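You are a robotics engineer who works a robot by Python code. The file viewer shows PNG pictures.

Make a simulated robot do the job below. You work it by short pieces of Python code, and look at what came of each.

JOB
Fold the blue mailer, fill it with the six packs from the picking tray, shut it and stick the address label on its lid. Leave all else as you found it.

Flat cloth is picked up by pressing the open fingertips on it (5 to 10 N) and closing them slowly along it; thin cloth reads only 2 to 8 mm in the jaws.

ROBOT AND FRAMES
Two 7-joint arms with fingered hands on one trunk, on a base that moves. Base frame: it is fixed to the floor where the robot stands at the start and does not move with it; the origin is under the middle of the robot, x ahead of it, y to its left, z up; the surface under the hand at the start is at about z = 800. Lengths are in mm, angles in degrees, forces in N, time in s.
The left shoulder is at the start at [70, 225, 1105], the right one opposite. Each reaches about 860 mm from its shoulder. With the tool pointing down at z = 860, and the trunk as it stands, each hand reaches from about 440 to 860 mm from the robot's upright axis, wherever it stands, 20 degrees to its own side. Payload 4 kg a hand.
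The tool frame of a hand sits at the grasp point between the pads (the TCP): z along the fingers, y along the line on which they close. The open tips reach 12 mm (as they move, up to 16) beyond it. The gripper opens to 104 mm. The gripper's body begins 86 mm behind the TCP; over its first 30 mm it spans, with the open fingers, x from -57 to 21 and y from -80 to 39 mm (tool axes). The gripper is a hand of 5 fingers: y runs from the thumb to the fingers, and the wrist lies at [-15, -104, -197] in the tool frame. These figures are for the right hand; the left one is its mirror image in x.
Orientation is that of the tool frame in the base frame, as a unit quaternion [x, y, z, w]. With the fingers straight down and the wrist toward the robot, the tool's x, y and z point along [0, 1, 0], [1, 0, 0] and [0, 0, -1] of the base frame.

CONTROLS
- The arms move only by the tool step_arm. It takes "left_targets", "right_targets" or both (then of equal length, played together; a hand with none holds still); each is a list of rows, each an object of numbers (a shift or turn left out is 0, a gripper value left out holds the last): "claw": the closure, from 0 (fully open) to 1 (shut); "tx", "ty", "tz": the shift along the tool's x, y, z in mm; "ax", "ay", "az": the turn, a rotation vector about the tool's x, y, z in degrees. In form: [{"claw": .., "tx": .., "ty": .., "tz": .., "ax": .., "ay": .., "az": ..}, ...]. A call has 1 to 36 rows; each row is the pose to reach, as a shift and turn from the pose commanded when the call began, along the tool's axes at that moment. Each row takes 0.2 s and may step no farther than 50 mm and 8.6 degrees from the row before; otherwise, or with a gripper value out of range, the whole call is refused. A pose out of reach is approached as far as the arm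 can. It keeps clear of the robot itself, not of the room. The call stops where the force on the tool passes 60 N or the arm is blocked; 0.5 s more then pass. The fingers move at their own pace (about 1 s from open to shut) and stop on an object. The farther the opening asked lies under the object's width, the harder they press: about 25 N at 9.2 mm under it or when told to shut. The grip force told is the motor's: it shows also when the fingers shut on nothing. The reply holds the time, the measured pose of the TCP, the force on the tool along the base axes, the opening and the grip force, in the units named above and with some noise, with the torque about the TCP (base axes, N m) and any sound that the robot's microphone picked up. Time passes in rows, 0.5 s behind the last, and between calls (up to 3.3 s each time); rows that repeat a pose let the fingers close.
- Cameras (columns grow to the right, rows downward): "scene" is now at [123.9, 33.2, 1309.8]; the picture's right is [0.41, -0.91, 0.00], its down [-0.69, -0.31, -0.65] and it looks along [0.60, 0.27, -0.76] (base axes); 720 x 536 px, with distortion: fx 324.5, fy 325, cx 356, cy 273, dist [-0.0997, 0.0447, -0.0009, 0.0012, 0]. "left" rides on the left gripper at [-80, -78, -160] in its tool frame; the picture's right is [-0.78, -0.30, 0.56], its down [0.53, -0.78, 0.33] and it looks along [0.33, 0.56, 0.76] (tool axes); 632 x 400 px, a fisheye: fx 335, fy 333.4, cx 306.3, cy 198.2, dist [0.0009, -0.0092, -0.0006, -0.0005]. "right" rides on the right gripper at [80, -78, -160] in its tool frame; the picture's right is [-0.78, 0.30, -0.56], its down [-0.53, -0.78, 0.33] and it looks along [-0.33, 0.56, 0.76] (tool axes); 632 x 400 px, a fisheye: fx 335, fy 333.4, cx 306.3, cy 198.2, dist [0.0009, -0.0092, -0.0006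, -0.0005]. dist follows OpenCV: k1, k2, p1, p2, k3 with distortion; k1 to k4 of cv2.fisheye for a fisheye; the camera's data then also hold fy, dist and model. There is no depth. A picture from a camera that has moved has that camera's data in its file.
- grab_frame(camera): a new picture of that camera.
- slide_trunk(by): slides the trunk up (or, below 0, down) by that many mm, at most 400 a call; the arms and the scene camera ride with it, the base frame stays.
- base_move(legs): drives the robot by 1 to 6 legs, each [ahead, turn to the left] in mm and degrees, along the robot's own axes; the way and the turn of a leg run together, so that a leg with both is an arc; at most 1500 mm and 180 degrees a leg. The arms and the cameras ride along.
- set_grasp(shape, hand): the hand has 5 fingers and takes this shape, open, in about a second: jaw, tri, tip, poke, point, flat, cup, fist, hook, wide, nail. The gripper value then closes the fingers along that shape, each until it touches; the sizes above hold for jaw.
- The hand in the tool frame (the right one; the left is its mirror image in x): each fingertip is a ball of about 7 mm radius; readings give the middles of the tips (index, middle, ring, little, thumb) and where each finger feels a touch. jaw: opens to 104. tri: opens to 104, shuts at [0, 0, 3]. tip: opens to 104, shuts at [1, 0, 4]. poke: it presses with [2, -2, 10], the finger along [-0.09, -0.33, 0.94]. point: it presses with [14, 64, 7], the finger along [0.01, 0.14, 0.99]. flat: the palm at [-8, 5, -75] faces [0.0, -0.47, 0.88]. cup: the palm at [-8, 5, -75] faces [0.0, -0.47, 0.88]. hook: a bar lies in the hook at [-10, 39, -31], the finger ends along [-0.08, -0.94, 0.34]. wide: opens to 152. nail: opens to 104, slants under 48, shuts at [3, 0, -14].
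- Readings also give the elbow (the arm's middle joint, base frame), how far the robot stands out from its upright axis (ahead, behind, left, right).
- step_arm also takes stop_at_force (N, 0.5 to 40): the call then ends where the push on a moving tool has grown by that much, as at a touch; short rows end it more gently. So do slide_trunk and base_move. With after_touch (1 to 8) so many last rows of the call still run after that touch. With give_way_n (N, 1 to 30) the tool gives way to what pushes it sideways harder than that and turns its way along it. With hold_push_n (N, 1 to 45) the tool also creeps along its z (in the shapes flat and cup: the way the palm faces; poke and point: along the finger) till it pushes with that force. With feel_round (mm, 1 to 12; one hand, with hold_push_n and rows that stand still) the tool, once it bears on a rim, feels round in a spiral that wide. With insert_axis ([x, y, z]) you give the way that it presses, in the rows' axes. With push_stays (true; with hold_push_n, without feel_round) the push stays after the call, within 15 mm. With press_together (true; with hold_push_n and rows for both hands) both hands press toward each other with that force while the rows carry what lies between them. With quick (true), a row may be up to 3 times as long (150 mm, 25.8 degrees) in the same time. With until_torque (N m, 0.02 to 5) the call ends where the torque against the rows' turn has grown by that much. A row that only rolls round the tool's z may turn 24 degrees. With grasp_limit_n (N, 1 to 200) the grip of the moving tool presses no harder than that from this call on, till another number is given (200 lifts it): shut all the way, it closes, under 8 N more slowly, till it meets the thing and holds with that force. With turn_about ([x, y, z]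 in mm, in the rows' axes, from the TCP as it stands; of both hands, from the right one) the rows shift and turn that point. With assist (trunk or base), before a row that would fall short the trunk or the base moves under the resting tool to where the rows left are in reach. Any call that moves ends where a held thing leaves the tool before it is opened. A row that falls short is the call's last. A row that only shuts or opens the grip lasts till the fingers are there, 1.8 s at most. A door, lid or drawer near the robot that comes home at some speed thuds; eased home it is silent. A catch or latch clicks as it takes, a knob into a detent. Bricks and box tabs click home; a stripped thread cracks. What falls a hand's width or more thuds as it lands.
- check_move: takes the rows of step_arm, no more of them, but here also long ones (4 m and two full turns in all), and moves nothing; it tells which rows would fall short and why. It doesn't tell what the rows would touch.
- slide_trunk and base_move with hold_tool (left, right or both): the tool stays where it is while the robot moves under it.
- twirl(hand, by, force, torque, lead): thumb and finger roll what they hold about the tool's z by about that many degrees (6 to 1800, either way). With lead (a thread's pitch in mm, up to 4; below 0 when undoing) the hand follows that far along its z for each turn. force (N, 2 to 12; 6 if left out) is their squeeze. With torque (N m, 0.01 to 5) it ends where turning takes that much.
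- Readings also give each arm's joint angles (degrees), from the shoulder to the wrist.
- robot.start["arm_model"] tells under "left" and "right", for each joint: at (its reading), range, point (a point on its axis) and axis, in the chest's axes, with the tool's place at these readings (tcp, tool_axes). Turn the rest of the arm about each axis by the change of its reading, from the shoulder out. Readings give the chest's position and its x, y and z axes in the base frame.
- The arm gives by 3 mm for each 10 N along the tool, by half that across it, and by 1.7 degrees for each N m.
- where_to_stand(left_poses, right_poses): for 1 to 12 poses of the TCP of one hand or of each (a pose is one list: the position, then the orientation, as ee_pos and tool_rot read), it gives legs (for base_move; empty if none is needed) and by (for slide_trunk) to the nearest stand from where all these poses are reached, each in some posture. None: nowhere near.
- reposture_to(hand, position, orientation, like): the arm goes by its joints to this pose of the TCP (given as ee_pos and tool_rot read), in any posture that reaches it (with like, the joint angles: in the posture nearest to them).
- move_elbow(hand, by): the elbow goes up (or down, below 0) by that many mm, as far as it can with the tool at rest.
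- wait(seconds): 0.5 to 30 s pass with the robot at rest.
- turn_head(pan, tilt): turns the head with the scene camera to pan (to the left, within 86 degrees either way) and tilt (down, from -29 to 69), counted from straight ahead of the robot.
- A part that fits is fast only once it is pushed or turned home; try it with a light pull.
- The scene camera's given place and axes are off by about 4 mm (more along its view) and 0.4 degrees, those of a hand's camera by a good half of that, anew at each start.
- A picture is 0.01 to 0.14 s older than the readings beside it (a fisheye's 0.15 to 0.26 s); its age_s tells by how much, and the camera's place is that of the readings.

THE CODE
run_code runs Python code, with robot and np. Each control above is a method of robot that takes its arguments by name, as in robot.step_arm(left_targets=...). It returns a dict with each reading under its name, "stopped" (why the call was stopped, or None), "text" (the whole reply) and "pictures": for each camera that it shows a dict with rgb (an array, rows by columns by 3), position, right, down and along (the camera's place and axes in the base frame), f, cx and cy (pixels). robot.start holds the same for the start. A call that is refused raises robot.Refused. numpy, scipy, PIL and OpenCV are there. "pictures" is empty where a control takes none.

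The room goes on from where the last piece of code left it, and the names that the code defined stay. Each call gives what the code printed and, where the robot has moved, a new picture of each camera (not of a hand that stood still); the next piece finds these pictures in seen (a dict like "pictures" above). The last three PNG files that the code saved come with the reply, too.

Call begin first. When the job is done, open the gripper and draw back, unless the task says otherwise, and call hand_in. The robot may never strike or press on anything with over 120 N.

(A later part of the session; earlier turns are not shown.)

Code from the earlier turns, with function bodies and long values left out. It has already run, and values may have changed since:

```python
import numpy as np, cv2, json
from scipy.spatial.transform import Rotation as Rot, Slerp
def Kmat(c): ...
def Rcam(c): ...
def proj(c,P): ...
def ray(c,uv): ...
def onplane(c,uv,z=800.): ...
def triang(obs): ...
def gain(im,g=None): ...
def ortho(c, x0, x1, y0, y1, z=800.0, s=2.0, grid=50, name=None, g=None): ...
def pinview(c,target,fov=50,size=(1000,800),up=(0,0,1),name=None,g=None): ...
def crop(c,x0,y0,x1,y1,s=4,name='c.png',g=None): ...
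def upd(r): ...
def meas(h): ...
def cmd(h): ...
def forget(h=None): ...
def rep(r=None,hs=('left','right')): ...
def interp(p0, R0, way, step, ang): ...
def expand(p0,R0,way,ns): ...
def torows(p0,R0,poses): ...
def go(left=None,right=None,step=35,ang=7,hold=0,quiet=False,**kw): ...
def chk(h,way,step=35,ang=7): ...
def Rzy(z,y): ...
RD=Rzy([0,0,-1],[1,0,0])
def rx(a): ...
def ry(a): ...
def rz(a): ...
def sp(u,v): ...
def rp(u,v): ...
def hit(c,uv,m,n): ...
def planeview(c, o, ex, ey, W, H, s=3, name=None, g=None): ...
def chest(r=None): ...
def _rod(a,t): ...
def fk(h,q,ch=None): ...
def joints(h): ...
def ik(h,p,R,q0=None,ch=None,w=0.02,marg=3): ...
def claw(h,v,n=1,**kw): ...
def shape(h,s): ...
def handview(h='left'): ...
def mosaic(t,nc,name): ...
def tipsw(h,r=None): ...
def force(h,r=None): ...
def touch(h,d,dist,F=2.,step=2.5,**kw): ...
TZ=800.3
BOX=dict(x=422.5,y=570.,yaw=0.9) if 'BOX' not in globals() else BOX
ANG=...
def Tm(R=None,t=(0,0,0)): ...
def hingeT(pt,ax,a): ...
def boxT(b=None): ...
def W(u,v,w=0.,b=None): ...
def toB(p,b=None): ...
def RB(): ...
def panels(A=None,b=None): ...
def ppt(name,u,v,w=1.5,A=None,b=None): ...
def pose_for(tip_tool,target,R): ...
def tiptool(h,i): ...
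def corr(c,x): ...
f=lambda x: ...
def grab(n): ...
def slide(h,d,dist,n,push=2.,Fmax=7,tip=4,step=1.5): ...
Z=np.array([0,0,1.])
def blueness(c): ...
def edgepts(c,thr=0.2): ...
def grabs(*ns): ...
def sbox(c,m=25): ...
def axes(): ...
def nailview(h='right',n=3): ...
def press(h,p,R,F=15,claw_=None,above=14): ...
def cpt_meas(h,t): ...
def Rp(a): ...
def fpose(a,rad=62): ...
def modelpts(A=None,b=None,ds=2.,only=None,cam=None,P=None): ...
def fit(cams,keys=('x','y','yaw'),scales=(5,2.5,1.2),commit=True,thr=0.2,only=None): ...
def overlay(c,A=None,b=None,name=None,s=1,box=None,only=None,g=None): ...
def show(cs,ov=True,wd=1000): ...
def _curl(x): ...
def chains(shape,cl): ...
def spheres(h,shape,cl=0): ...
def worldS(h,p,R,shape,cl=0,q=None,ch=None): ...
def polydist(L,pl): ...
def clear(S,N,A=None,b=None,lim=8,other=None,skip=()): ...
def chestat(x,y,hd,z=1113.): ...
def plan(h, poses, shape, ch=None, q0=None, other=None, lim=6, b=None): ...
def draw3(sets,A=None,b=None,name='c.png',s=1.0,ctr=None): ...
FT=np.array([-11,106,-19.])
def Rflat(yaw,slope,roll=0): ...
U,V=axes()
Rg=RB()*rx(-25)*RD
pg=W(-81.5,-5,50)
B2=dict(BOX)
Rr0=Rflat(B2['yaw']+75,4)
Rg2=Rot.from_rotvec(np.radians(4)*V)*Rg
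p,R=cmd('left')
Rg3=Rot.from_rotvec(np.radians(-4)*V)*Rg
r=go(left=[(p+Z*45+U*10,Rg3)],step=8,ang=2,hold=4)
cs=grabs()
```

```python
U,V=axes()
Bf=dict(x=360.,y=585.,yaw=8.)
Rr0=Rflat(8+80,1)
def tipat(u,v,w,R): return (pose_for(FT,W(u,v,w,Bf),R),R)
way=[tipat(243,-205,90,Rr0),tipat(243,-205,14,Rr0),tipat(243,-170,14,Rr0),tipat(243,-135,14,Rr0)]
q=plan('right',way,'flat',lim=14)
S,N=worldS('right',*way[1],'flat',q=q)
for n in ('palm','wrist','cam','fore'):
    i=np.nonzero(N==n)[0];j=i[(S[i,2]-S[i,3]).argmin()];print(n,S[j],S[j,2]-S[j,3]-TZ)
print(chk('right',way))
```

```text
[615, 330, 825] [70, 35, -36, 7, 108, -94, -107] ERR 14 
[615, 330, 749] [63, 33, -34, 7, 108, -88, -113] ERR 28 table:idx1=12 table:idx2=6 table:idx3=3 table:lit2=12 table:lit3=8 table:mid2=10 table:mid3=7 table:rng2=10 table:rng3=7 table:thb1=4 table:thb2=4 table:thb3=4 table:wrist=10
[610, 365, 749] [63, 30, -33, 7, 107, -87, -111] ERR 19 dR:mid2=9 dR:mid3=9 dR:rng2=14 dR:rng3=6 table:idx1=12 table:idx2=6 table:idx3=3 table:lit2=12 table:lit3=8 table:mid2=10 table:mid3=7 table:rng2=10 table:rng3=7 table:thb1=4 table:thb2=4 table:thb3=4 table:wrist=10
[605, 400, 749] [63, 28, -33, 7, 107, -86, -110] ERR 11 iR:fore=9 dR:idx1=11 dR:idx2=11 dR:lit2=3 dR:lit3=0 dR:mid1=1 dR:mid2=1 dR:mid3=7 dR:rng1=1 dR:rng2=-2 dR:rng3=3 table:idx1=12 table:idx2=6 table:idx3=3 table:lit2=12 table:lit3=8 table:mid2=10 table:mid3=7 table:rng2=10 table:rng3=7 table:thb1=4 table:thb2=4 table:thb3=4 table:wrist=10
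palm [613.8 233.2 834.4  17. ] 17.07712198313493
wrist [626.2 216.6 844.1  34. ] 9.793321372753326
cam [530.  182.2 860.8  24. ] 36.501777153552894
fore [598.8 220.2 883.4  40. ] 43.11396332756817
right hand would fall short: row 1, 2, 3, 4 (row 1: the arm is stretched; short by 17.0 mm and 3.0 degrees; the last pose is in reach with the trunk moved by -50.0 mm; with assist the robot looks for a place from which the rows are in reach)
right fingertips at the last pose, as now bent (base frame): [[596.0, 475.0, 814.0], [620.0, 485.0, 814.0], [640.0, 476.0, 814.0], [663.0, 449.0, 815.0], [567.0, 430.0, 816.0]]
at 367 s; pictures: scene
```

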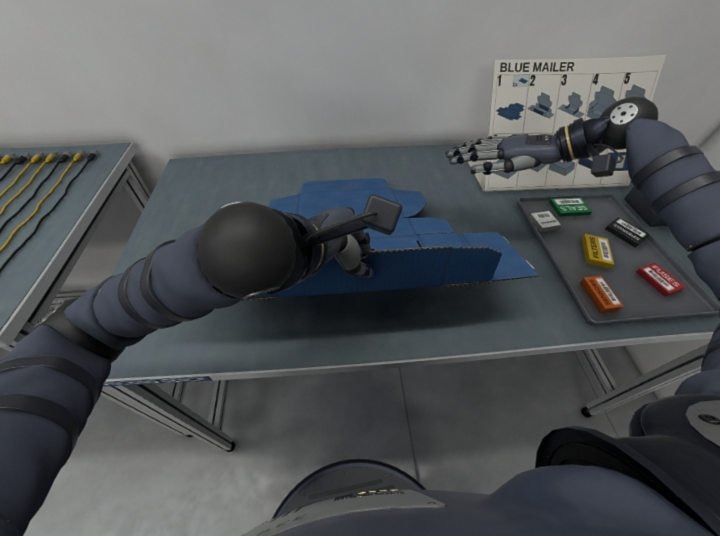

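```python
Rr0=Rflat(8+66,4,roll=0)
way=[tipat(225,-215,90,Rr0),tipat(225,-215,13,Rr0),tipat(230,-180,13,Rr0),tipat(235,-145,13,Rr0)]
q=plan('right',way,'flat',lim=12)
S,N=worldS('right',*way[1],'flat',q=q)
for n in ('palm','wrist','cam','fore'):
    i=np.nonzero(N==n)[0];j=i[(S[i,2]-S[i,3]).argmin()];print(n,S[j],S[j,2]-S[j,3]-TZ)
print(chk('right',way))
```

```text
[578, 321, 830] [44, 52, -29, 56, 116, -73, -79]  
[578, 321, 753] [42, 46, -30, 44, 116, -73, -91]  table:idx2=6 table:idx3=2 table:lit3=9 table:mid2=9 table:mid3=6 table:rng2=11 table:rng3=7 table:thb1=10 table:thb2=8 table:thb3=8
[578, 356, 753] [41, 45, -30, 50, 115, -69, -86]  table:idx2=6 table:idx3=2 table:lit3=9 table:mid2=9 table:mid3=6 table:rng2=11 table:rng3=7 table:thb1=10 table:thb2=8 table:thb3=8
[578, 391, 753] [40, 43, -32, 54, 113, -65, -83]  dR:lit3=11 dR:mid1=4 dR:mid2=4 dR:mid3=10 dR:rng1=11 dR:rng2=4 dR:rng3=6 table:idx2=6 table:idx3=2 table:lit3=9 table:mid2=9 table:mid3=6 table:rng2=11 table:rng3=7 table:thb1=10 table:thb2=8 table:thb3=8
palm [563.5 315.3 837.4  12. ] 25.10088692777731
wrist [562.2 212.5 853.5  34. ] 19.180009079753063
cam [460.7 203.4 872.1  24. ] 47.83831100434554
fore [543.7 218.4 890.6  40. ] 50.262959011493194
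every row is in reach
right fingertips at the last pose, as now bent (base frame): [[588.0, 470.0, 814.0], [613.0, 474.0, 813.0], [631.0, 460.0, 814.0], [646.0, 429.0, 816.0], [549.0, 434.0, 818.0]]
at 367 s; pictures: scene
```

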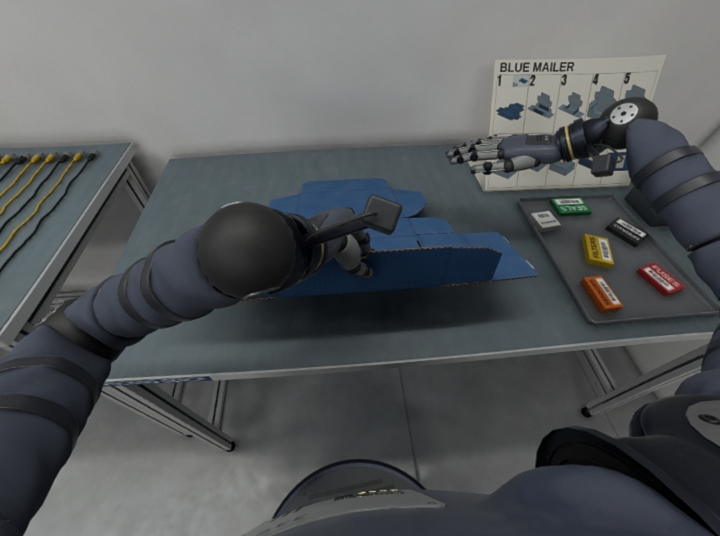

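```python
r=go(right=[tipat(225,-220,90,Rr0),tipat(225,-220,35,Rr0)],step=20,quiet=True)
r=go(right=[tipat(225,-215,15,Rr0)],step=4,stop_at_force=4,hold=1);print(toB(tipsw('right'),Bf))
if not r['stopped']:
    r=go(right=[tipat(230,-180,15,Rr0),tipat(235,-145,15,Rr0)],step=5,stop_at_force=4,hold=1);print(toB(tipsw('right'),Bf))
cs=grabs();show(cs,ov=False)
```

```text
t=370.7 stopped=None
  right p=[579.3 321.  754.1] F=[-0.2 -0.3  0. ] w=95.7 g=0.0
  | left_touch: [[-4.6, 0.7, 2.6], [9.5, -1.5, 2.8], [26.2, -2.4, -1.0], -, [1.3, -4.2, 3.1]]
  | right joints allow a turn about the tool's z of: [50.0, -20.0]
[[ 200.7 -215.9   15.2]
 [ 226.1 -215.1   15.2]
 [ 241.3 -231.3   15.5]
 [ 251.8 -264.1   16.8]
 [ 157.4 -246.6   19.8]]
t=374.3 stopped=None
  right p=[579.9 390.8 754.5] F=[-0.8 -0.3 -1.2] w=95.7 g=0.0
  | left_touch: [[-4.5, 1.2, 2.2], [10.5, -0.7, 2.8], [26.8, -1.5, -1.0], -, [0.9, -2.6, 3.2]]
  | right joints allow a turn about the tool's z of: [40.0, -30.0]
[[ 211.  -146.9   15.6]
 [ 236.4 -146.1   15.6]
 [ 251.6 -162.3   15.9]
 [ 262.1 -195.1   17.2]
 [ 167.7 -177.6   20.2]]
at 374 s; pictures: scene, right, a.png, b.png
```

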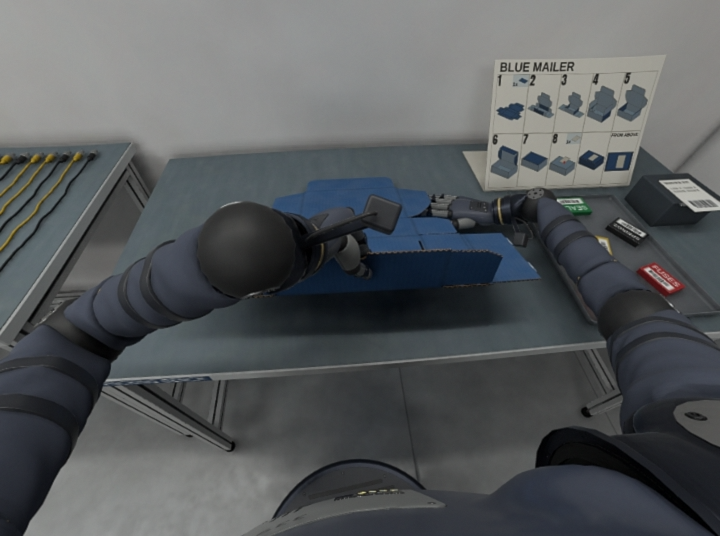

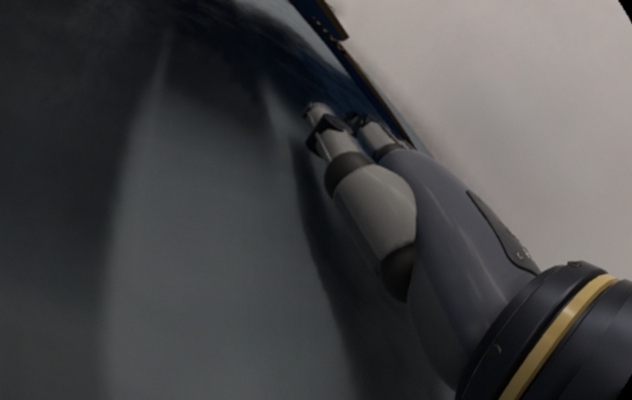

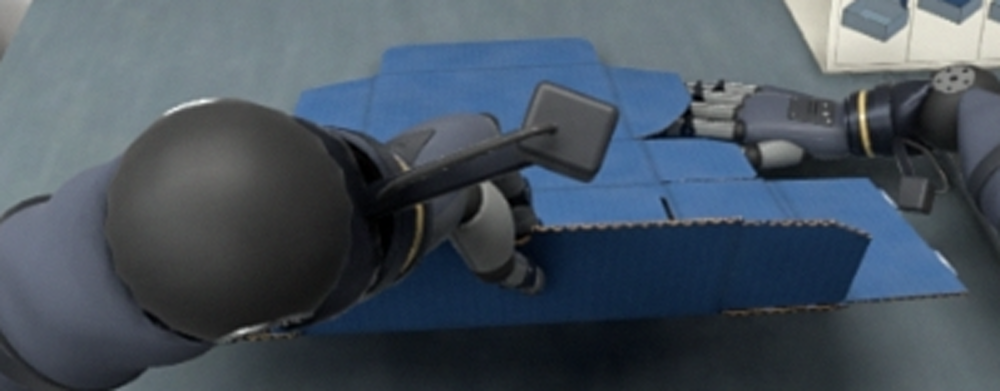

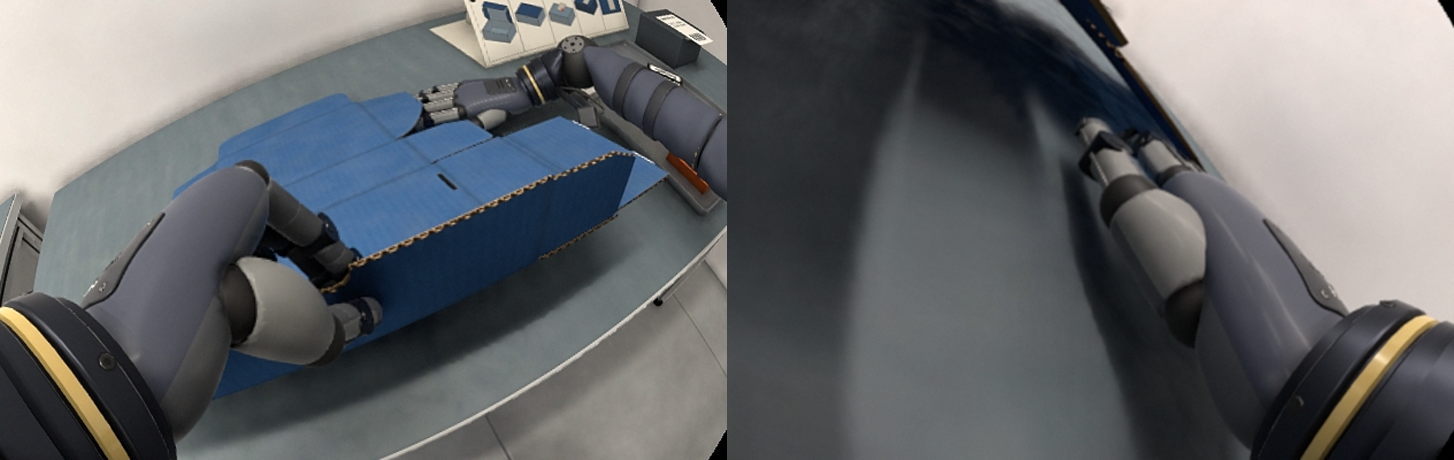

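```python
Rg4=rz(4)*Rg
r=go(left=[(W(-78,-5,110,Bf),Rg4)],right=[tipat(240,-138,22,Rr0)],step=8,ang=2,quiet=True)
r=go(left=[(W(-82,-5,54,Bf),Rg4)],step=8,ang=2,hold=3)
r=claw('left',.55,n=4)
p,R=cmd('left');r=go(left=[(p+Z*60,R),(W(-30,150,150,Bf),rz(8-60)*RD)],step=25,hold=2,quiet=True)
BOX.update(x=360,y=585,yaw=8,dz=8,pitch=-5,roll=-2);ANG.update(F=88,B=0,lid=0)
cs=grabs();fit(cs,('x','y','yaw','dz','pitch','roll','B','F','lid','dR'),scales=(10,5,2.5,1.2));show(cs)
```

```text
t=379.0 stopped=None
  left p=[280.3 569.7 853.9] F=[ 0.7 -0.8  0.6] w=0.0 g=17.7
  | left_mean force: [0.23, -0.57, 0.53]
  | left_touch: [[-4.7, 1.5, 4.3], [9.2, -1.5, 3.9], [27.0, -4.0, 0.3], -, [-0.2, -3.4, 3.4]]
  | right_mean force: [-0.02, 0.13, -0.51]
  | right_touch: [-, [-7.2, 109.9, -25.0], -, -, -]
  | left joints allow a turn about the tool's z of: [70.0, -80.0]
fit {'x': 357.0, 'y': 588.0, 'yaw': 14.3, 'dz': 2.9, 'pitch': 2.4, 'roll': -2.9, 'B': 12.8, 'F': 91.2, 'lid': -9.3, 'dR': -0.6} n [1559, 1459, 632] med 1.07
at 385 s; pictures: scene, right, left, a.png, b.png
```

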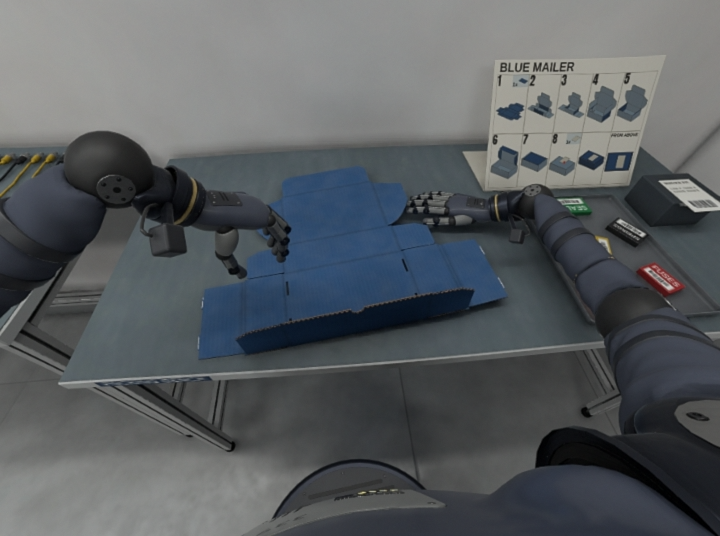

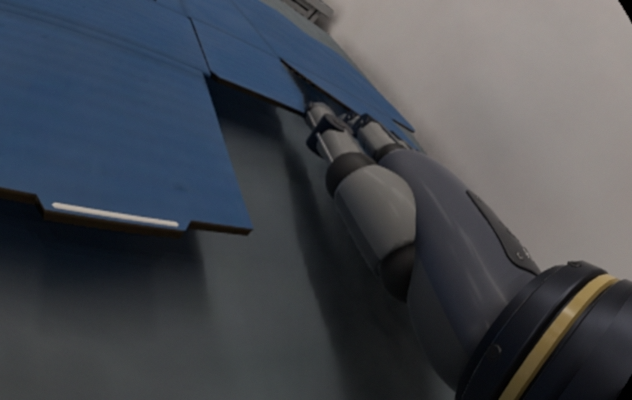

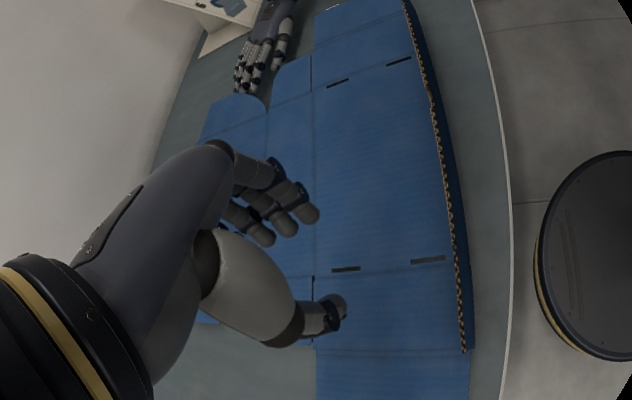

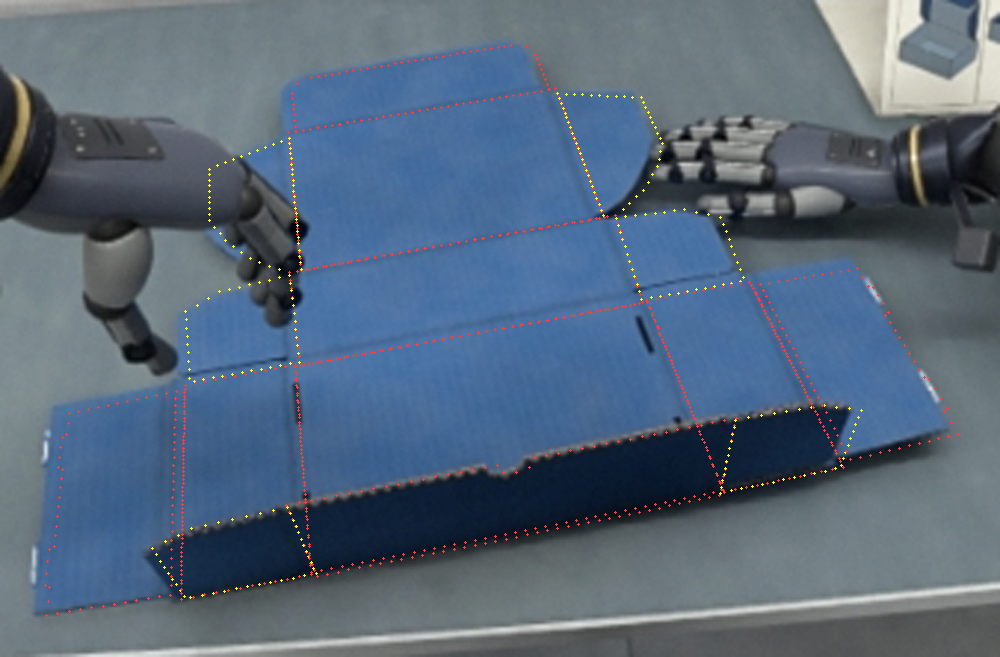

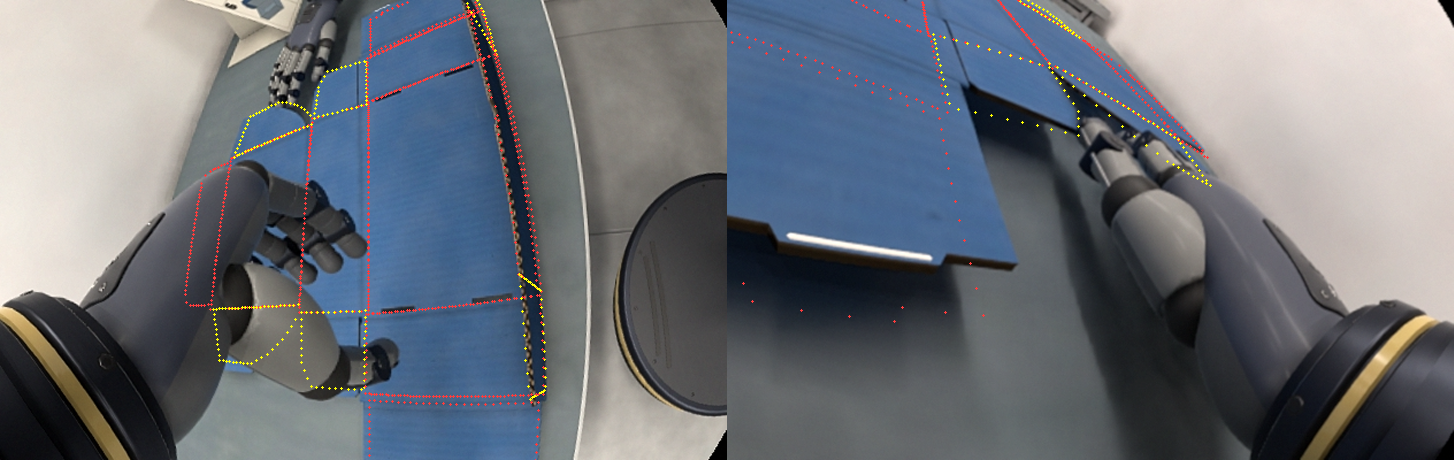

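```python
BOX.update(x=357,y=591,yaw=14.5,dz=0,pitch=0,roll=0);ANG.update(F=89,B=10,lid=-3,dR=3)
U,V=axes()
Rh=RB()*ry(-8)*rz(-90)*RD
ph=W(-28,115,14)
plan('left',[(ph+Z*80,Rh,0),(ph,Rh,0),(ph,Rh,0,dict(B=100,lid=8)),(ph,Rh,0,dict(B=127,lid=8))],'jaw',lim=10)
r=go(left=[(ph+Z*85,Rh,0),(ph+Z*25,Rh,0)],step=20,quiet=True)
r=go(left=[(ph-Z*4,Rh)],step=4,stop_at_force=3)
r=go(left=[cmd('left')],hold=6,hold_push_n=18,push_stays=True,insert_axis=Rh.inv().apply(-Z).tolist())
print(toB(tipsw('left')),toB(tipsw('right')))
cs=grabs();fit(cs,('x','y','yaw','B','F','lid','dR'),scales=(8,4,2,1.2));show(cs)
```

```text
[301, 695, 894] [63, 38, -62, 117, 80, -72, -21]  
[301, 695, 814] [54, 38, -66, 114, 73, -64, -26]  base:idx3=0 base:mid3=1 base:rng3=8 sL:thb3=1 table:idx3=3 table:mid3=4 table:thb3=4
[301, 695, 814] [54, 38, -66, 114, 73, -64, -26]  base:idx3=0 base:mid3=1 base:rng3=8 sL:thb3=1 table:idx3=3 table:mid3=4 table:thb3=4
[301, 695, 814] [54, 38, -66, 114, 73, -64, -26]  base:idx3=0 base:mid3=1 base:rng3=8 lid:lit1=-9 lid:lit2=6 lid:palm=-9 lid:rng1=4 sL:thb3=1 dL:palm=-17 dL:wrist=-23 table:idx3=3 table:mid3=4 table:thb3=4
t=389.1 stopped=stopped in row 8 (left hand): the force on the tool changed by as much as was asked; the commanded pose now lies on the row's line, as far along as the tool got
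  left p=[300.2 695.  815.7] F=[0.6 0.1 0.5] w=98.4 g=0.1
  | left_touch: [-, [7.5, 61.8, 11.4], -, -, -]
  | right_touch: [-, [-5.5, 109.8, -25.4], -, -, -]
  | left joints allow a turn about the tool's z of: [180.0, -120.0]
  | stopped in row 8 (left hand): the force on the tool changed by as much as was asked; the commanded pose now lies on the row's line, as far along as the tool got
t=391.0 stopped=None
  left p=[302.8 694.7 811.4] F=[-2.4  4.1 20.1] w=93.0 g=0.2
  | left_mean force: [-1.94, 2.13, 14.06]
  | left_still pressing with: 18
  | left_touch: [[-7.0, 58.2, 8.9], [7.0, 61.0, 10.4], -, -, [-2.1, -66.4, 7.2]]
  | right_mean force: [0.19, -0.41, -1.01]
  | right_touch: [-, [-6.1, 110.9, -27.8], -, -, -]
  | left joints allow a turn about the tool's z of: [180.0, -110.0]
[[-32.   54.9   9.3]
 [-14.9  54.8  11.2]
 [  0.9  55.4  16.2]
 [ 12.9  57.5  37.6]
 [-27.2 173.7   8.5]] [[ 196.3 -170.    22.1]
 [ 221.1 -170.2   23.6]
 [ 234.8 -189.8   22.4]
 [ 241.6 -223.6   23.6]
 [ 150.2 -194.2   26.6]]
fit {'x': 356.8, 'y': 594.6, 'yaw': 15.1, 'B': 3.5, 'F': 92.5, 'lid': 4.1, 'dR': 12.8} n [1646, 1761, 1028] med 0.84
at 391 s; pictures: scene, left, a.png, b.png
```

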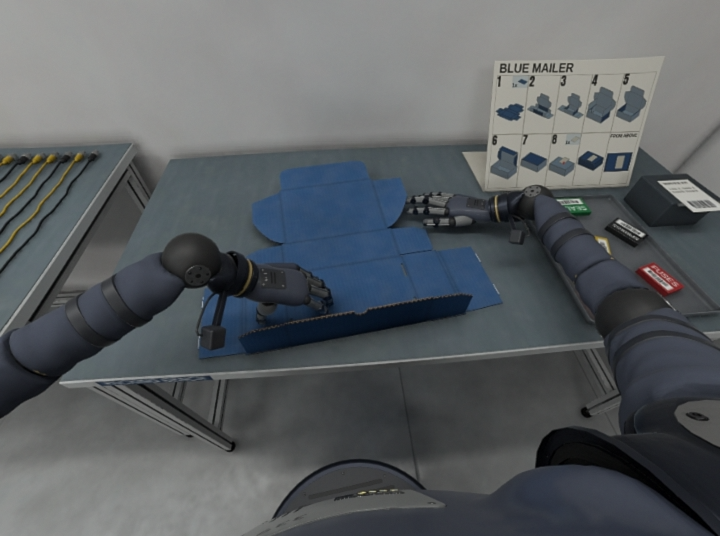

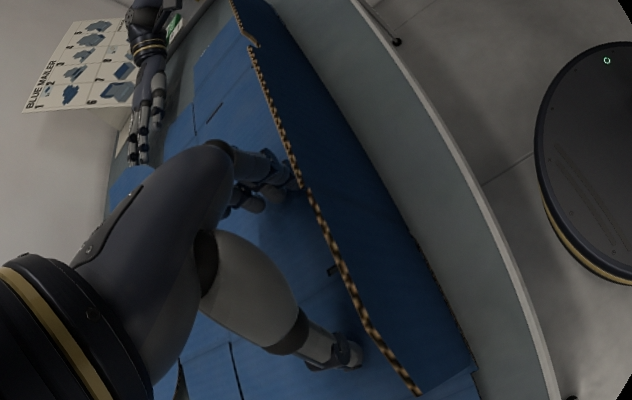

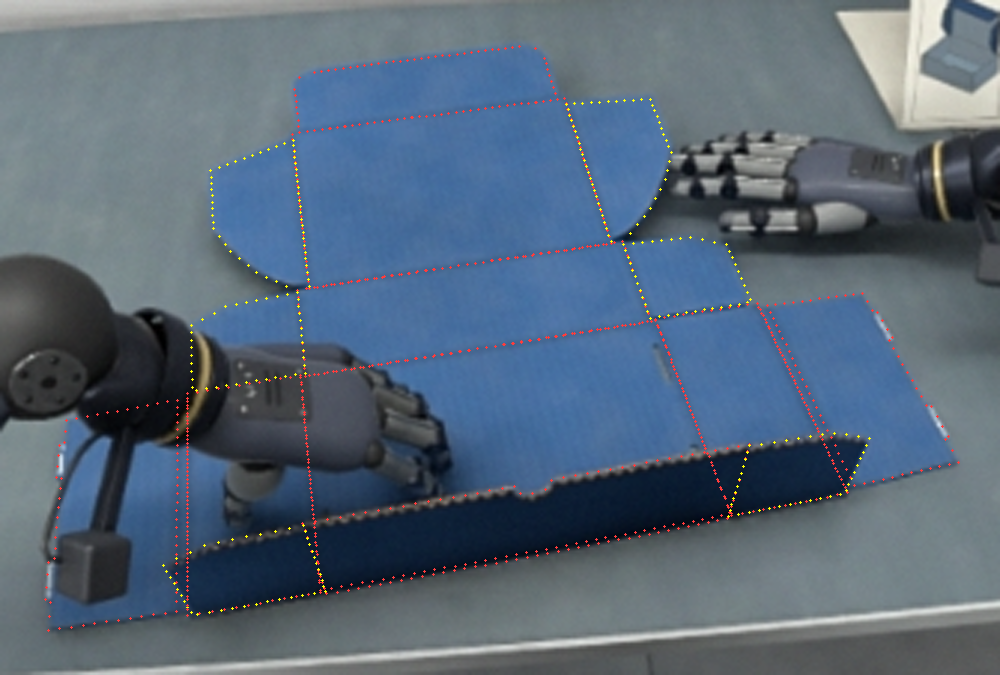

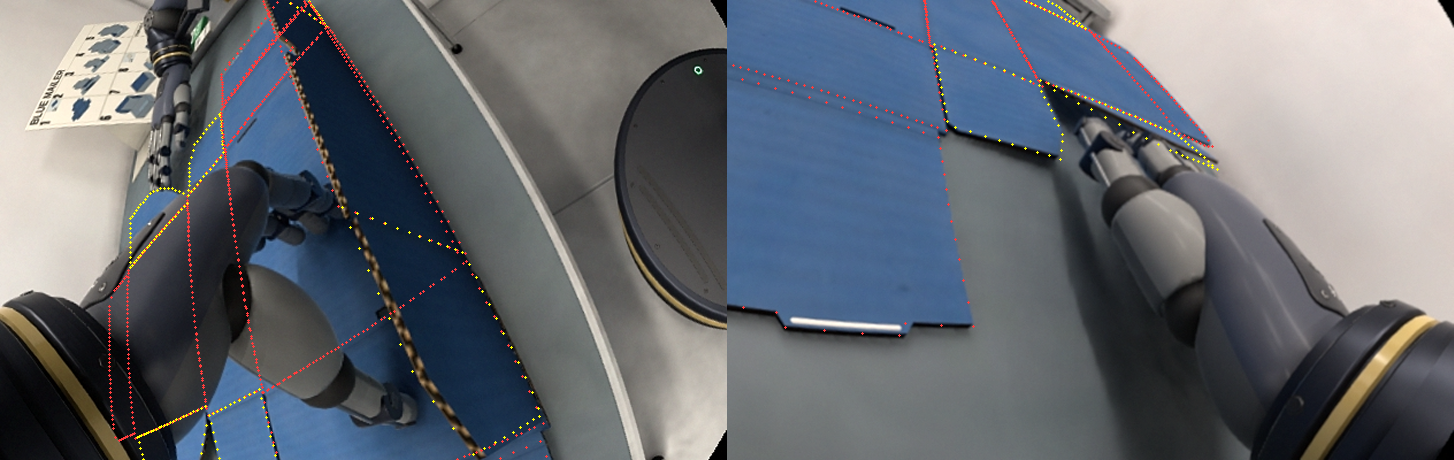

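```python
U,V=axes()
def mind(S,names,A,b=None):
    P=panels(A,b);best=1e9
    for k in names:
        T,pl=P[k];L=(S[:,:3]-T[:3,3])@T[:3,:3];best=min(best,(polydist(L,pl)-S[:,3]).min())
    return best
def seat(h,p,R,shape,cl,n,names,A,gap=0.,back=60):
    # move along n (toward the panel) from 'back' mm behind until the hand touches
    S0,_=worldS(h,p,R,shape,cl);t=-back
    for _ in range(60):
        S=S0.copy();S[:,:3]+=n*t;d=mind(S,names,A)-gap
        if d<0.15: break
        t+=max(d*.9,.1)
    return p+n*t
def backpose(B,ut=248,vt=-98):
    A=dict(B=B,lid=np.interp(B,[0,15,60,127],[3,7,8,12]),dR=np.interp(B,[0,15],[14,8]))
    tot=B+A['lid']
    rollang=np.interp(tot,[0,25,60,135],[0,18,45,75])
    R=Rot.from_rotvec(-np.radians(rollang)*V)*Rflat(BOX['yaw']+np.interp(B,[0,60,127],[62,76,88]),2)
    T=panels(A)['lid'][0];tip=(T@[ut,vt,-8,1])[:3]
    p=seat('right',pose_for(FT,tip,R),R,'flat',0,T[:3,2],['lid','dR'],A)
    return (p,R,0,A)
BP={B:backpose(B) for B in (6,10,20,30,45,60,75,90,100,110,120,130)}
oth=worldS('left',*meas('left'),'jaw',0.05,joints('left'))
plan('right',list(BP.values()),'flat',other=oth,lim=4);
print(cmd('right')[0])
```

```text
[604, 484, 737] [46, 31, -33, 42, 113, -62, -96]  dR:idx1=1 dR:mid1=0 dR:mid2=2 dR:palm=1 dR:rng1=2 table:idx1=-1 table:idx2=-6 table:idx3=-9 table:lit3=4 table:mid2=1 table:mid3=-1 table:palm=0 table:rng2=3 table:rng3=1 table:thb1=-13 table:thb2=-13 table:thb3=-13 table:wrist=-6
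[610, 485, 746] [46, 30, -32, 42, 113, -63, -100]  iR:cam=4 dR:idx1=1 dR:mid1=0 dR:mid2=4 dR:palm=1 dR:rng1=2 table:idx2=3 table:idx3=1 table:thb1=-6 table:thb2=-6 table:thb3=-6 table:wrist=0
[620, 486, 771] [46, 31, -29, 44, 115, -63, -107]  dR:idx1=1 dR:mid1=0 dR:palm=0 dR:rng1=2
[624, 485, 798] [45, 32, -27, 48, 116, -63, -113]  dR:idx1=0 dR:mid1=1 dR:palm=0 dR:rng1=4
[622, 482, 838] [42, 34, -23, 56, 118, -63, -120]  dR:idx1=1 dR:mid1=2 dR:palm=0
[607, 476, 875] [38, 38, -20, 66, 119, -63, -124]  dR:idx1=0 dR:mid1=3 dR:palm=1 dR:thb3=2
[583, 468, 904] [33, 41, -16, 75, 120, -62, -126]  dR:idx1=2 dR:palm=2 dR:thb3=0
[553, 459, 925] [27, 44, -12, 85, 121, -61, -129]  dR:thb3=0
[531, 452, 935] [22, 46, -8, 91, 122, -60, -132]  dR:thb3=0
[506, 445, 940] [15, 48, -3, 97, 122, -59, -135]  dR:thb3=0
[481, 437, 940] [8, 48, 2, 102, 123, -59, -140]  dR:thb3=0
[455, 430, 932] [1, 48, 7, 107, 123, -59, -142]  dR:thb3=0
[581.7 399.1 761.8]
at 391 s; pictures: none, as the robot has not moved
```

```python
def backpose(B,ut=250,vt=-100):
    A=dict(B=B,lid=np.interp(B,[0,15,60,127],[3,7,8,12]),dR=14)
    tot=B+A['lid']
    rollang=np.interp(tot,[10,25,60,135],[0,15,45,80])
    R=Rot.from_rotvec(-np.radians(rollang)*V)*Rflat(BOX['yaw']+np.interp(B,[0,60,127],[62,76,88]),np.interp(B,[6,25,100],[4,-4,-6]))
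    T=panels(A)['lid'][0];tip=(T@[ut,vt,-8,1])[:3]
    p=seat('right',pose_for(FT,tip,R),R,'flat',0,T[:3,2],['lid'],A)
    return (p,R,0,A)
BP={B:backpose(B) for B in (8,12,20,30,45,60,75,90,100,110,120,130)}
plan('right',list(BP.values()),'flat',other=oth,lim=3);
p,R=cmd('right')
r=go(right=[(p+U*15+V*30+Z*3,R),BP[8][:2]],step=6,hold=2);print(toB(tipsw('right')))
r=go(right=[BP[12][:2],BP[20][:2],BP[30][:2]],step=6,ang=3,hold=2)
cs=grabs();ANG.update(BP[30][3]);fit(cs,('x','y','yaw','B','lid','dR'),scales=(8,4,2,1.2));show(cs)
```

```text
[600, 480, 755] [48, 32, -36, 44, 110, -64, -88]  lid:idx2=0 lid:idx3=0 lid:mid2=0 lid:mid3=1 dR:idx1=-9 dR:idx2=-4 dR:idx3=0 dR:mid1=-9 dR:mid2=-5 dR:mid3=1 dR:palm=0 dR:rng1=-4 dR:rng2=0 dR:thb2=0 dR:thb3=-7
[606, 482, 763] [47, 32, -33, 45, 113, -64, -94]  lid:idx2=0 lid:idx3=0 lid:mid2=0 lid:mid3=1 dR:idx1=-8 dR:idx2=-4 dR:idx3=0 dR:mid1=-7 dR:mid2=-5 dR:mid3=1 dR:palm=0 dR:rng1=-2 dR:rng2=1 dR:thb2=2 dR:thb3=-6
[615, 487, 780] [46, 31, -28, 43, 117, -66, -106]  lid:idx2=0 lid:idx3=0 lid:mid2=0 lid:mid3=0 dR:idx1=-4 dR:idx2=-2 dR:idx3=0 dR:mid1=-3 dR:mid2=-3 dR:mid3=0 dR:palm=2 dR:rng1=1 dR:rng2=3 dR:thb3=-4
[619, 489, 805] [46, 30, -24, 44, 119, -69, -116]  lid:idx2=1 lid:idx3=1 lid:mid2=0 lid:mid3=0 dR:idx1=-2 dR:idx2=-1 dR:idx3=0 dR:mid1=-2 dR:mid2=-2 dR:mid3=0 dR:thb3=-3
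[615, 486, 845] [43, 32, -21, 51, 121, -70, -125]  lid:idx2=1 lid:idx3=1 lid:mid2=0 lid:mid3=0 dR:idx1=-1 dR:idx2=-1 dR:idx3=0 dR:mid1=-2 dR:mid2=-2 dR:mid3=0 dR:thb3=-4
[598, 480, 879] [39, 35, -17, 60, 123, -71, -130]  lid:idx2=2 lid:idx3=0 lid:mid2=2 lid:mid3=2 dR:idx1=-1 dR:idx2=0 dR:idx3=0 dR:mid1=0 dR:mid2=0 dR:mid3=2 dR:thb3=-6
[572, 472, 905] [34, 38, -14, 70, 124, -70, -133]  lid:idx2=3 lid:idx3=0 dR:idx1=0 dR:idx2=0 dR:idx3=0 dR:thb3=-8
[540, 463, 921] [27, 41, -9, 80, 125, -69, -137]  lid:idx3=0 dR:idx1=0 dR:idx2=0 dR:idx3=0 dR:thb2=1 dR:thb3=-8
[517, 456, 927] [22, 42, -6, 86, 126, -69, -141]  lid:idx3=0 dR:idx1=1 dR:idx2=0 dR:idx3=0 dR:thb2=-1 dR:thb3=-8
[494, 449, 929] [16, 43, -2, 91, 127, -69, -146]  lid:idx3=0 dR:idx1=1 dR:idx2=0 dR:idx3=0 dR:thb2=-2 dR:thb3=-8
[471, 443, 926] [10, 43, 2, 96, 127, -69, -151]  lid:idx3=0 dR:idx1=3 dR:idx2=1 dR:idx3=0 dR:thb2=-2 dR:thb3=-8
[448, 436, 914] [4, 43, 6, 99, 127, -70, -153]  lid:idx3=0 dR:idx2=1 dR:idx3=0 dR:thb2=-4 dR:thb3=-8
t=397.2 stopped=None
  right p=[599.8 479.5 751.8] F=[ 1.2 -2.5 -2.9] w=95.7 g=0.0
  | left_mean force: [2.96, 2.14, 18.71]
  | left_still pressing with: 18
  | left_touch: [[-10.4, 56.4, 10.5], -, -, -, [-3.1, -62.4, 7.9]]
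  | right_mean force: [1.14, -1.49, -1.84]
  | right_touch: [[15.1, 70.6, -60.0], -, -, -, -]
  | right joints allow a turn about the tool's z of: [40.0, -20.0]
[[ 224.2  -99.8   14.9]
 [ 249.   -99.1   15.7]
 [ 264.4 -117.1   17.3]
 [ 273.7 -150.2   18.5]
 [ 177.5 -128.4   16.8]]
t=400.6 stopped=None
  right p=[618.9 489.4 802.9] F=[ 1.1 -1.5 -2.2] w=0.0 g=0.0
  | left_mean force: [1.52, 2.15, 19.14]
  | left_still pressing with: 18
  | left_touch: [[-9.3, 57.0, 11.1], -, -, -, [-4.6, -63.4, 8.4]]
  | right_mean force: [1.25, -0.61, -2.64]
  | right_touch: [-, [-8.2, 99.2, -37.8], -, -, [45.6, 61.6, -49.8]]
  | right joints allow a turn about the tool's z of: [60.0, -40.0]
fit {'x': 360.1, 'y': 595.4, 'yaw': 17.5, 'B': 30.0, 'lid': 7.4, 'dR': 17.1} n [1804, 1958, 1114] med 0.72
at 401 s; pictures: scene, right, a.png, b.png
```

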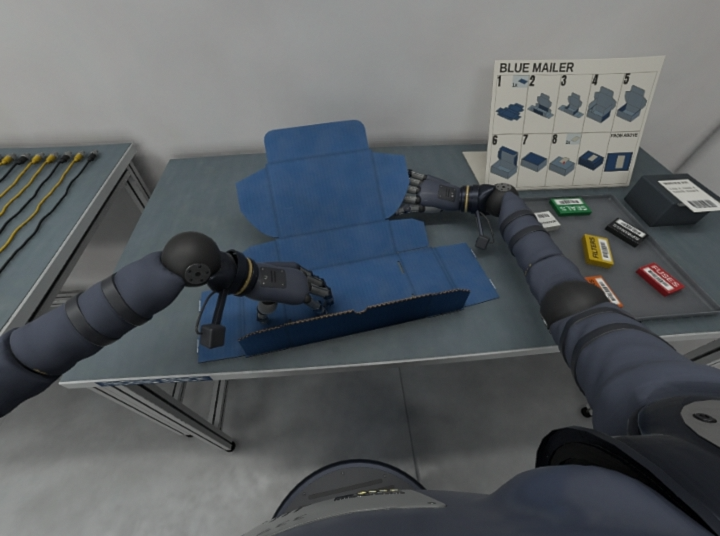

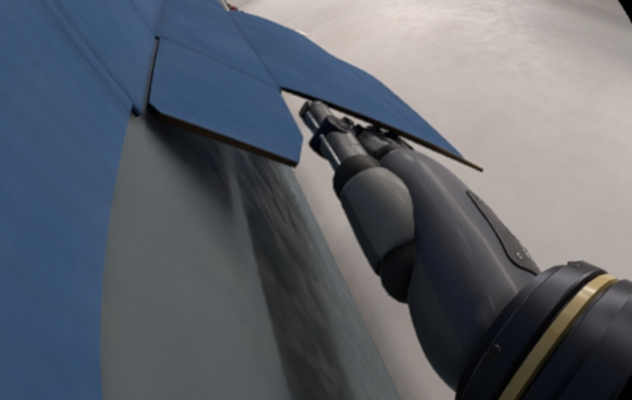

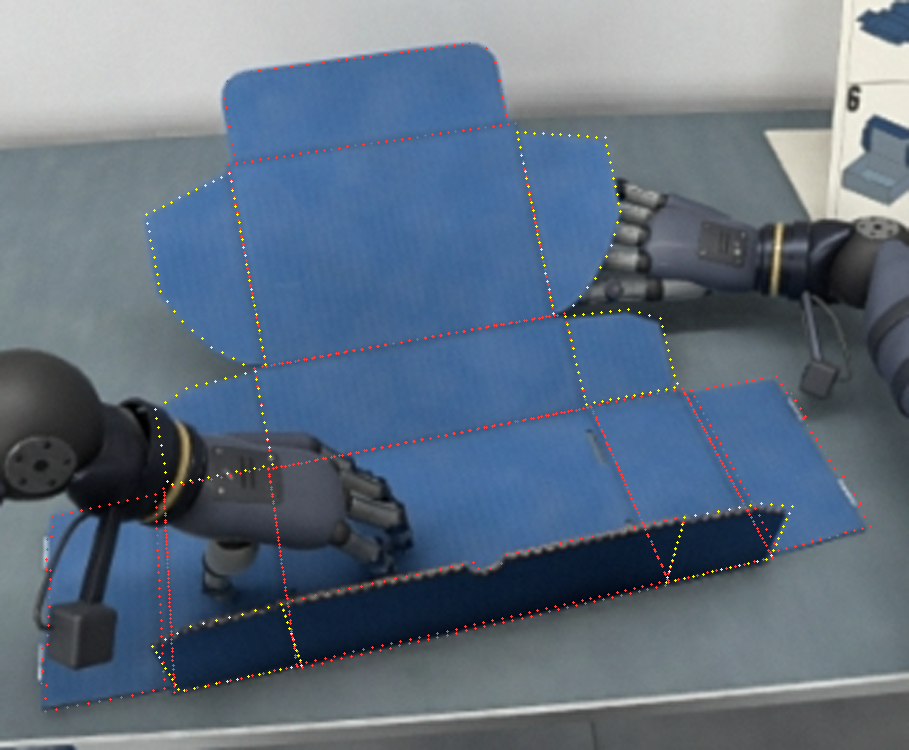

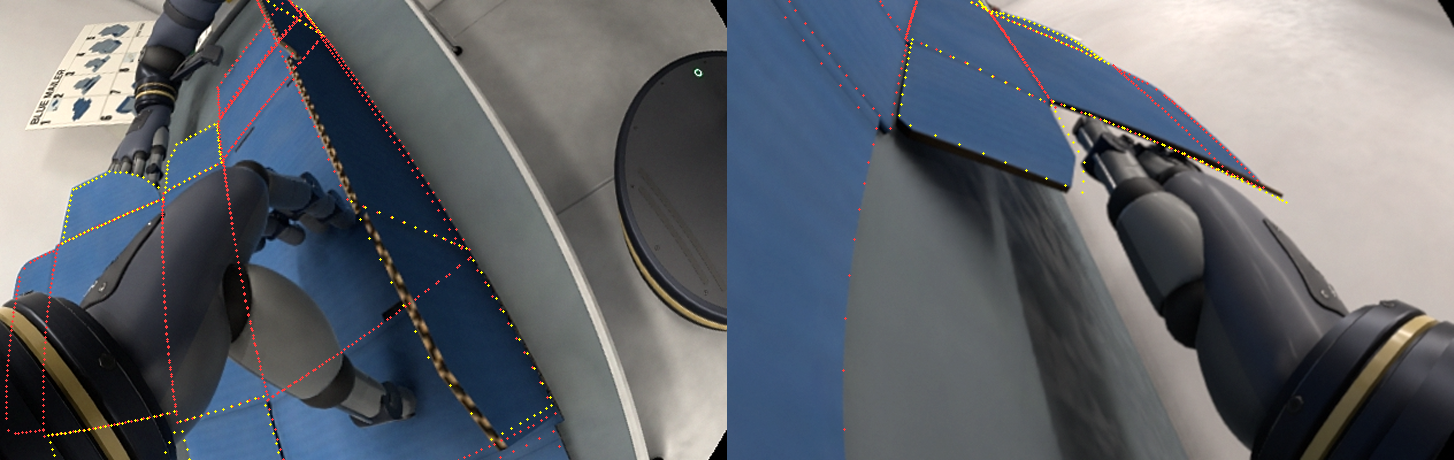

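```python
U,V=axes()
def backpose(B,ut=250,vt=-98):
    A=dict(B=B,lid=np.interp(B,[0,15,60,127],[3,7,8,12]),dR=14)
    tot=B+A['lid']
    rollang=np.interp(tot,[10,37,60,100,135],[0,26,52,82,92])
    R=Rot.from_rotvec(-np.radians(rollang)*V)*Rflat(BOX['yaw']+np.interp(B,[30,60,127],[67,76,90]),np.interp(B,[6,25,100],[4,-4,-8]))
    T=panels(A)['lid'][0];tip=(T@[ut,vt,-8,1])[:3]
    p=seat('right',pose_for(FT,tip,R),R,'flat',0,T[:3,2],['lid'],A)
    return (p,R,0,A)
BP={B:backpose(B) for B in (38,45,53,60,68,75,83,90,100,110,120,130)}
plan('right',[BP[k] for k in (45,75,100,130)],'flat',other=oth,lim=1);
for seg in ((38,45,53,60),(68,75,83,90,100)):
    r=go(right=[BP[k][:2] for k in seg],step=8,ang=4,hold=2,quiet=True);print(force('right'),force('left'),r.get('right_touch'),r['stopped'])
    if np.linalg.norm(force('right'))>7: break
cs=grabs();ANG.update(BP[seg[-1]][3]);fit(cs,('x','y','yaw','B','lid','dR'),scales=(8,4,2,1.2));show(cs)
```

```text
[627, 503, 846] [47, 28, -18, 42, 120, -74, -134]  lid:mid2=0 lid:mid3=0 dR:mid1=-1 dR:mid2=-1 dR:mid3=0 dR:thb3=1
[588, 488, 918] [38, 32, -10, 62, 123, -78, -150]  lid:idx3=1 lid:mid2=0 lid:mid3=0 dR:idx2=1 dR:idx3=1 dR:mid1=0 dR:mid2=0 dR:mid3=0 dR:thb3=0
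[532, 470, 946] [27, 35, -3, 79, 125, -78, -158]  lid:idx3=0 dR:idx2=1 dR:idx3=0 dR:thb3=-4
[461, 446, 929] [10, 38, 6, 94, 124, -78, -164]  lid:idx3=0 dR:idx3=0 dR:thb3=-8
[ 1.3  0.5 -1. ] [ 1.4  1.8 18.7] [None, [-9.3, 99.7, -39.7], None, None, None] None
[ 2.1 -0.1 -0.1] [ 0.9  2.1 18.5] [None, None, None, None, [49.6, 62.9, -47.9]] None
fit {'x': 360.7, 'y': 599.8, 'yaw': 17.7, 'B': 103.1, 'lid': 5.4, 'dR': 16.4} n [1728, 1845, 965] med 0.78
at 411 s; pictures: scene, right, a.png, b.png
```

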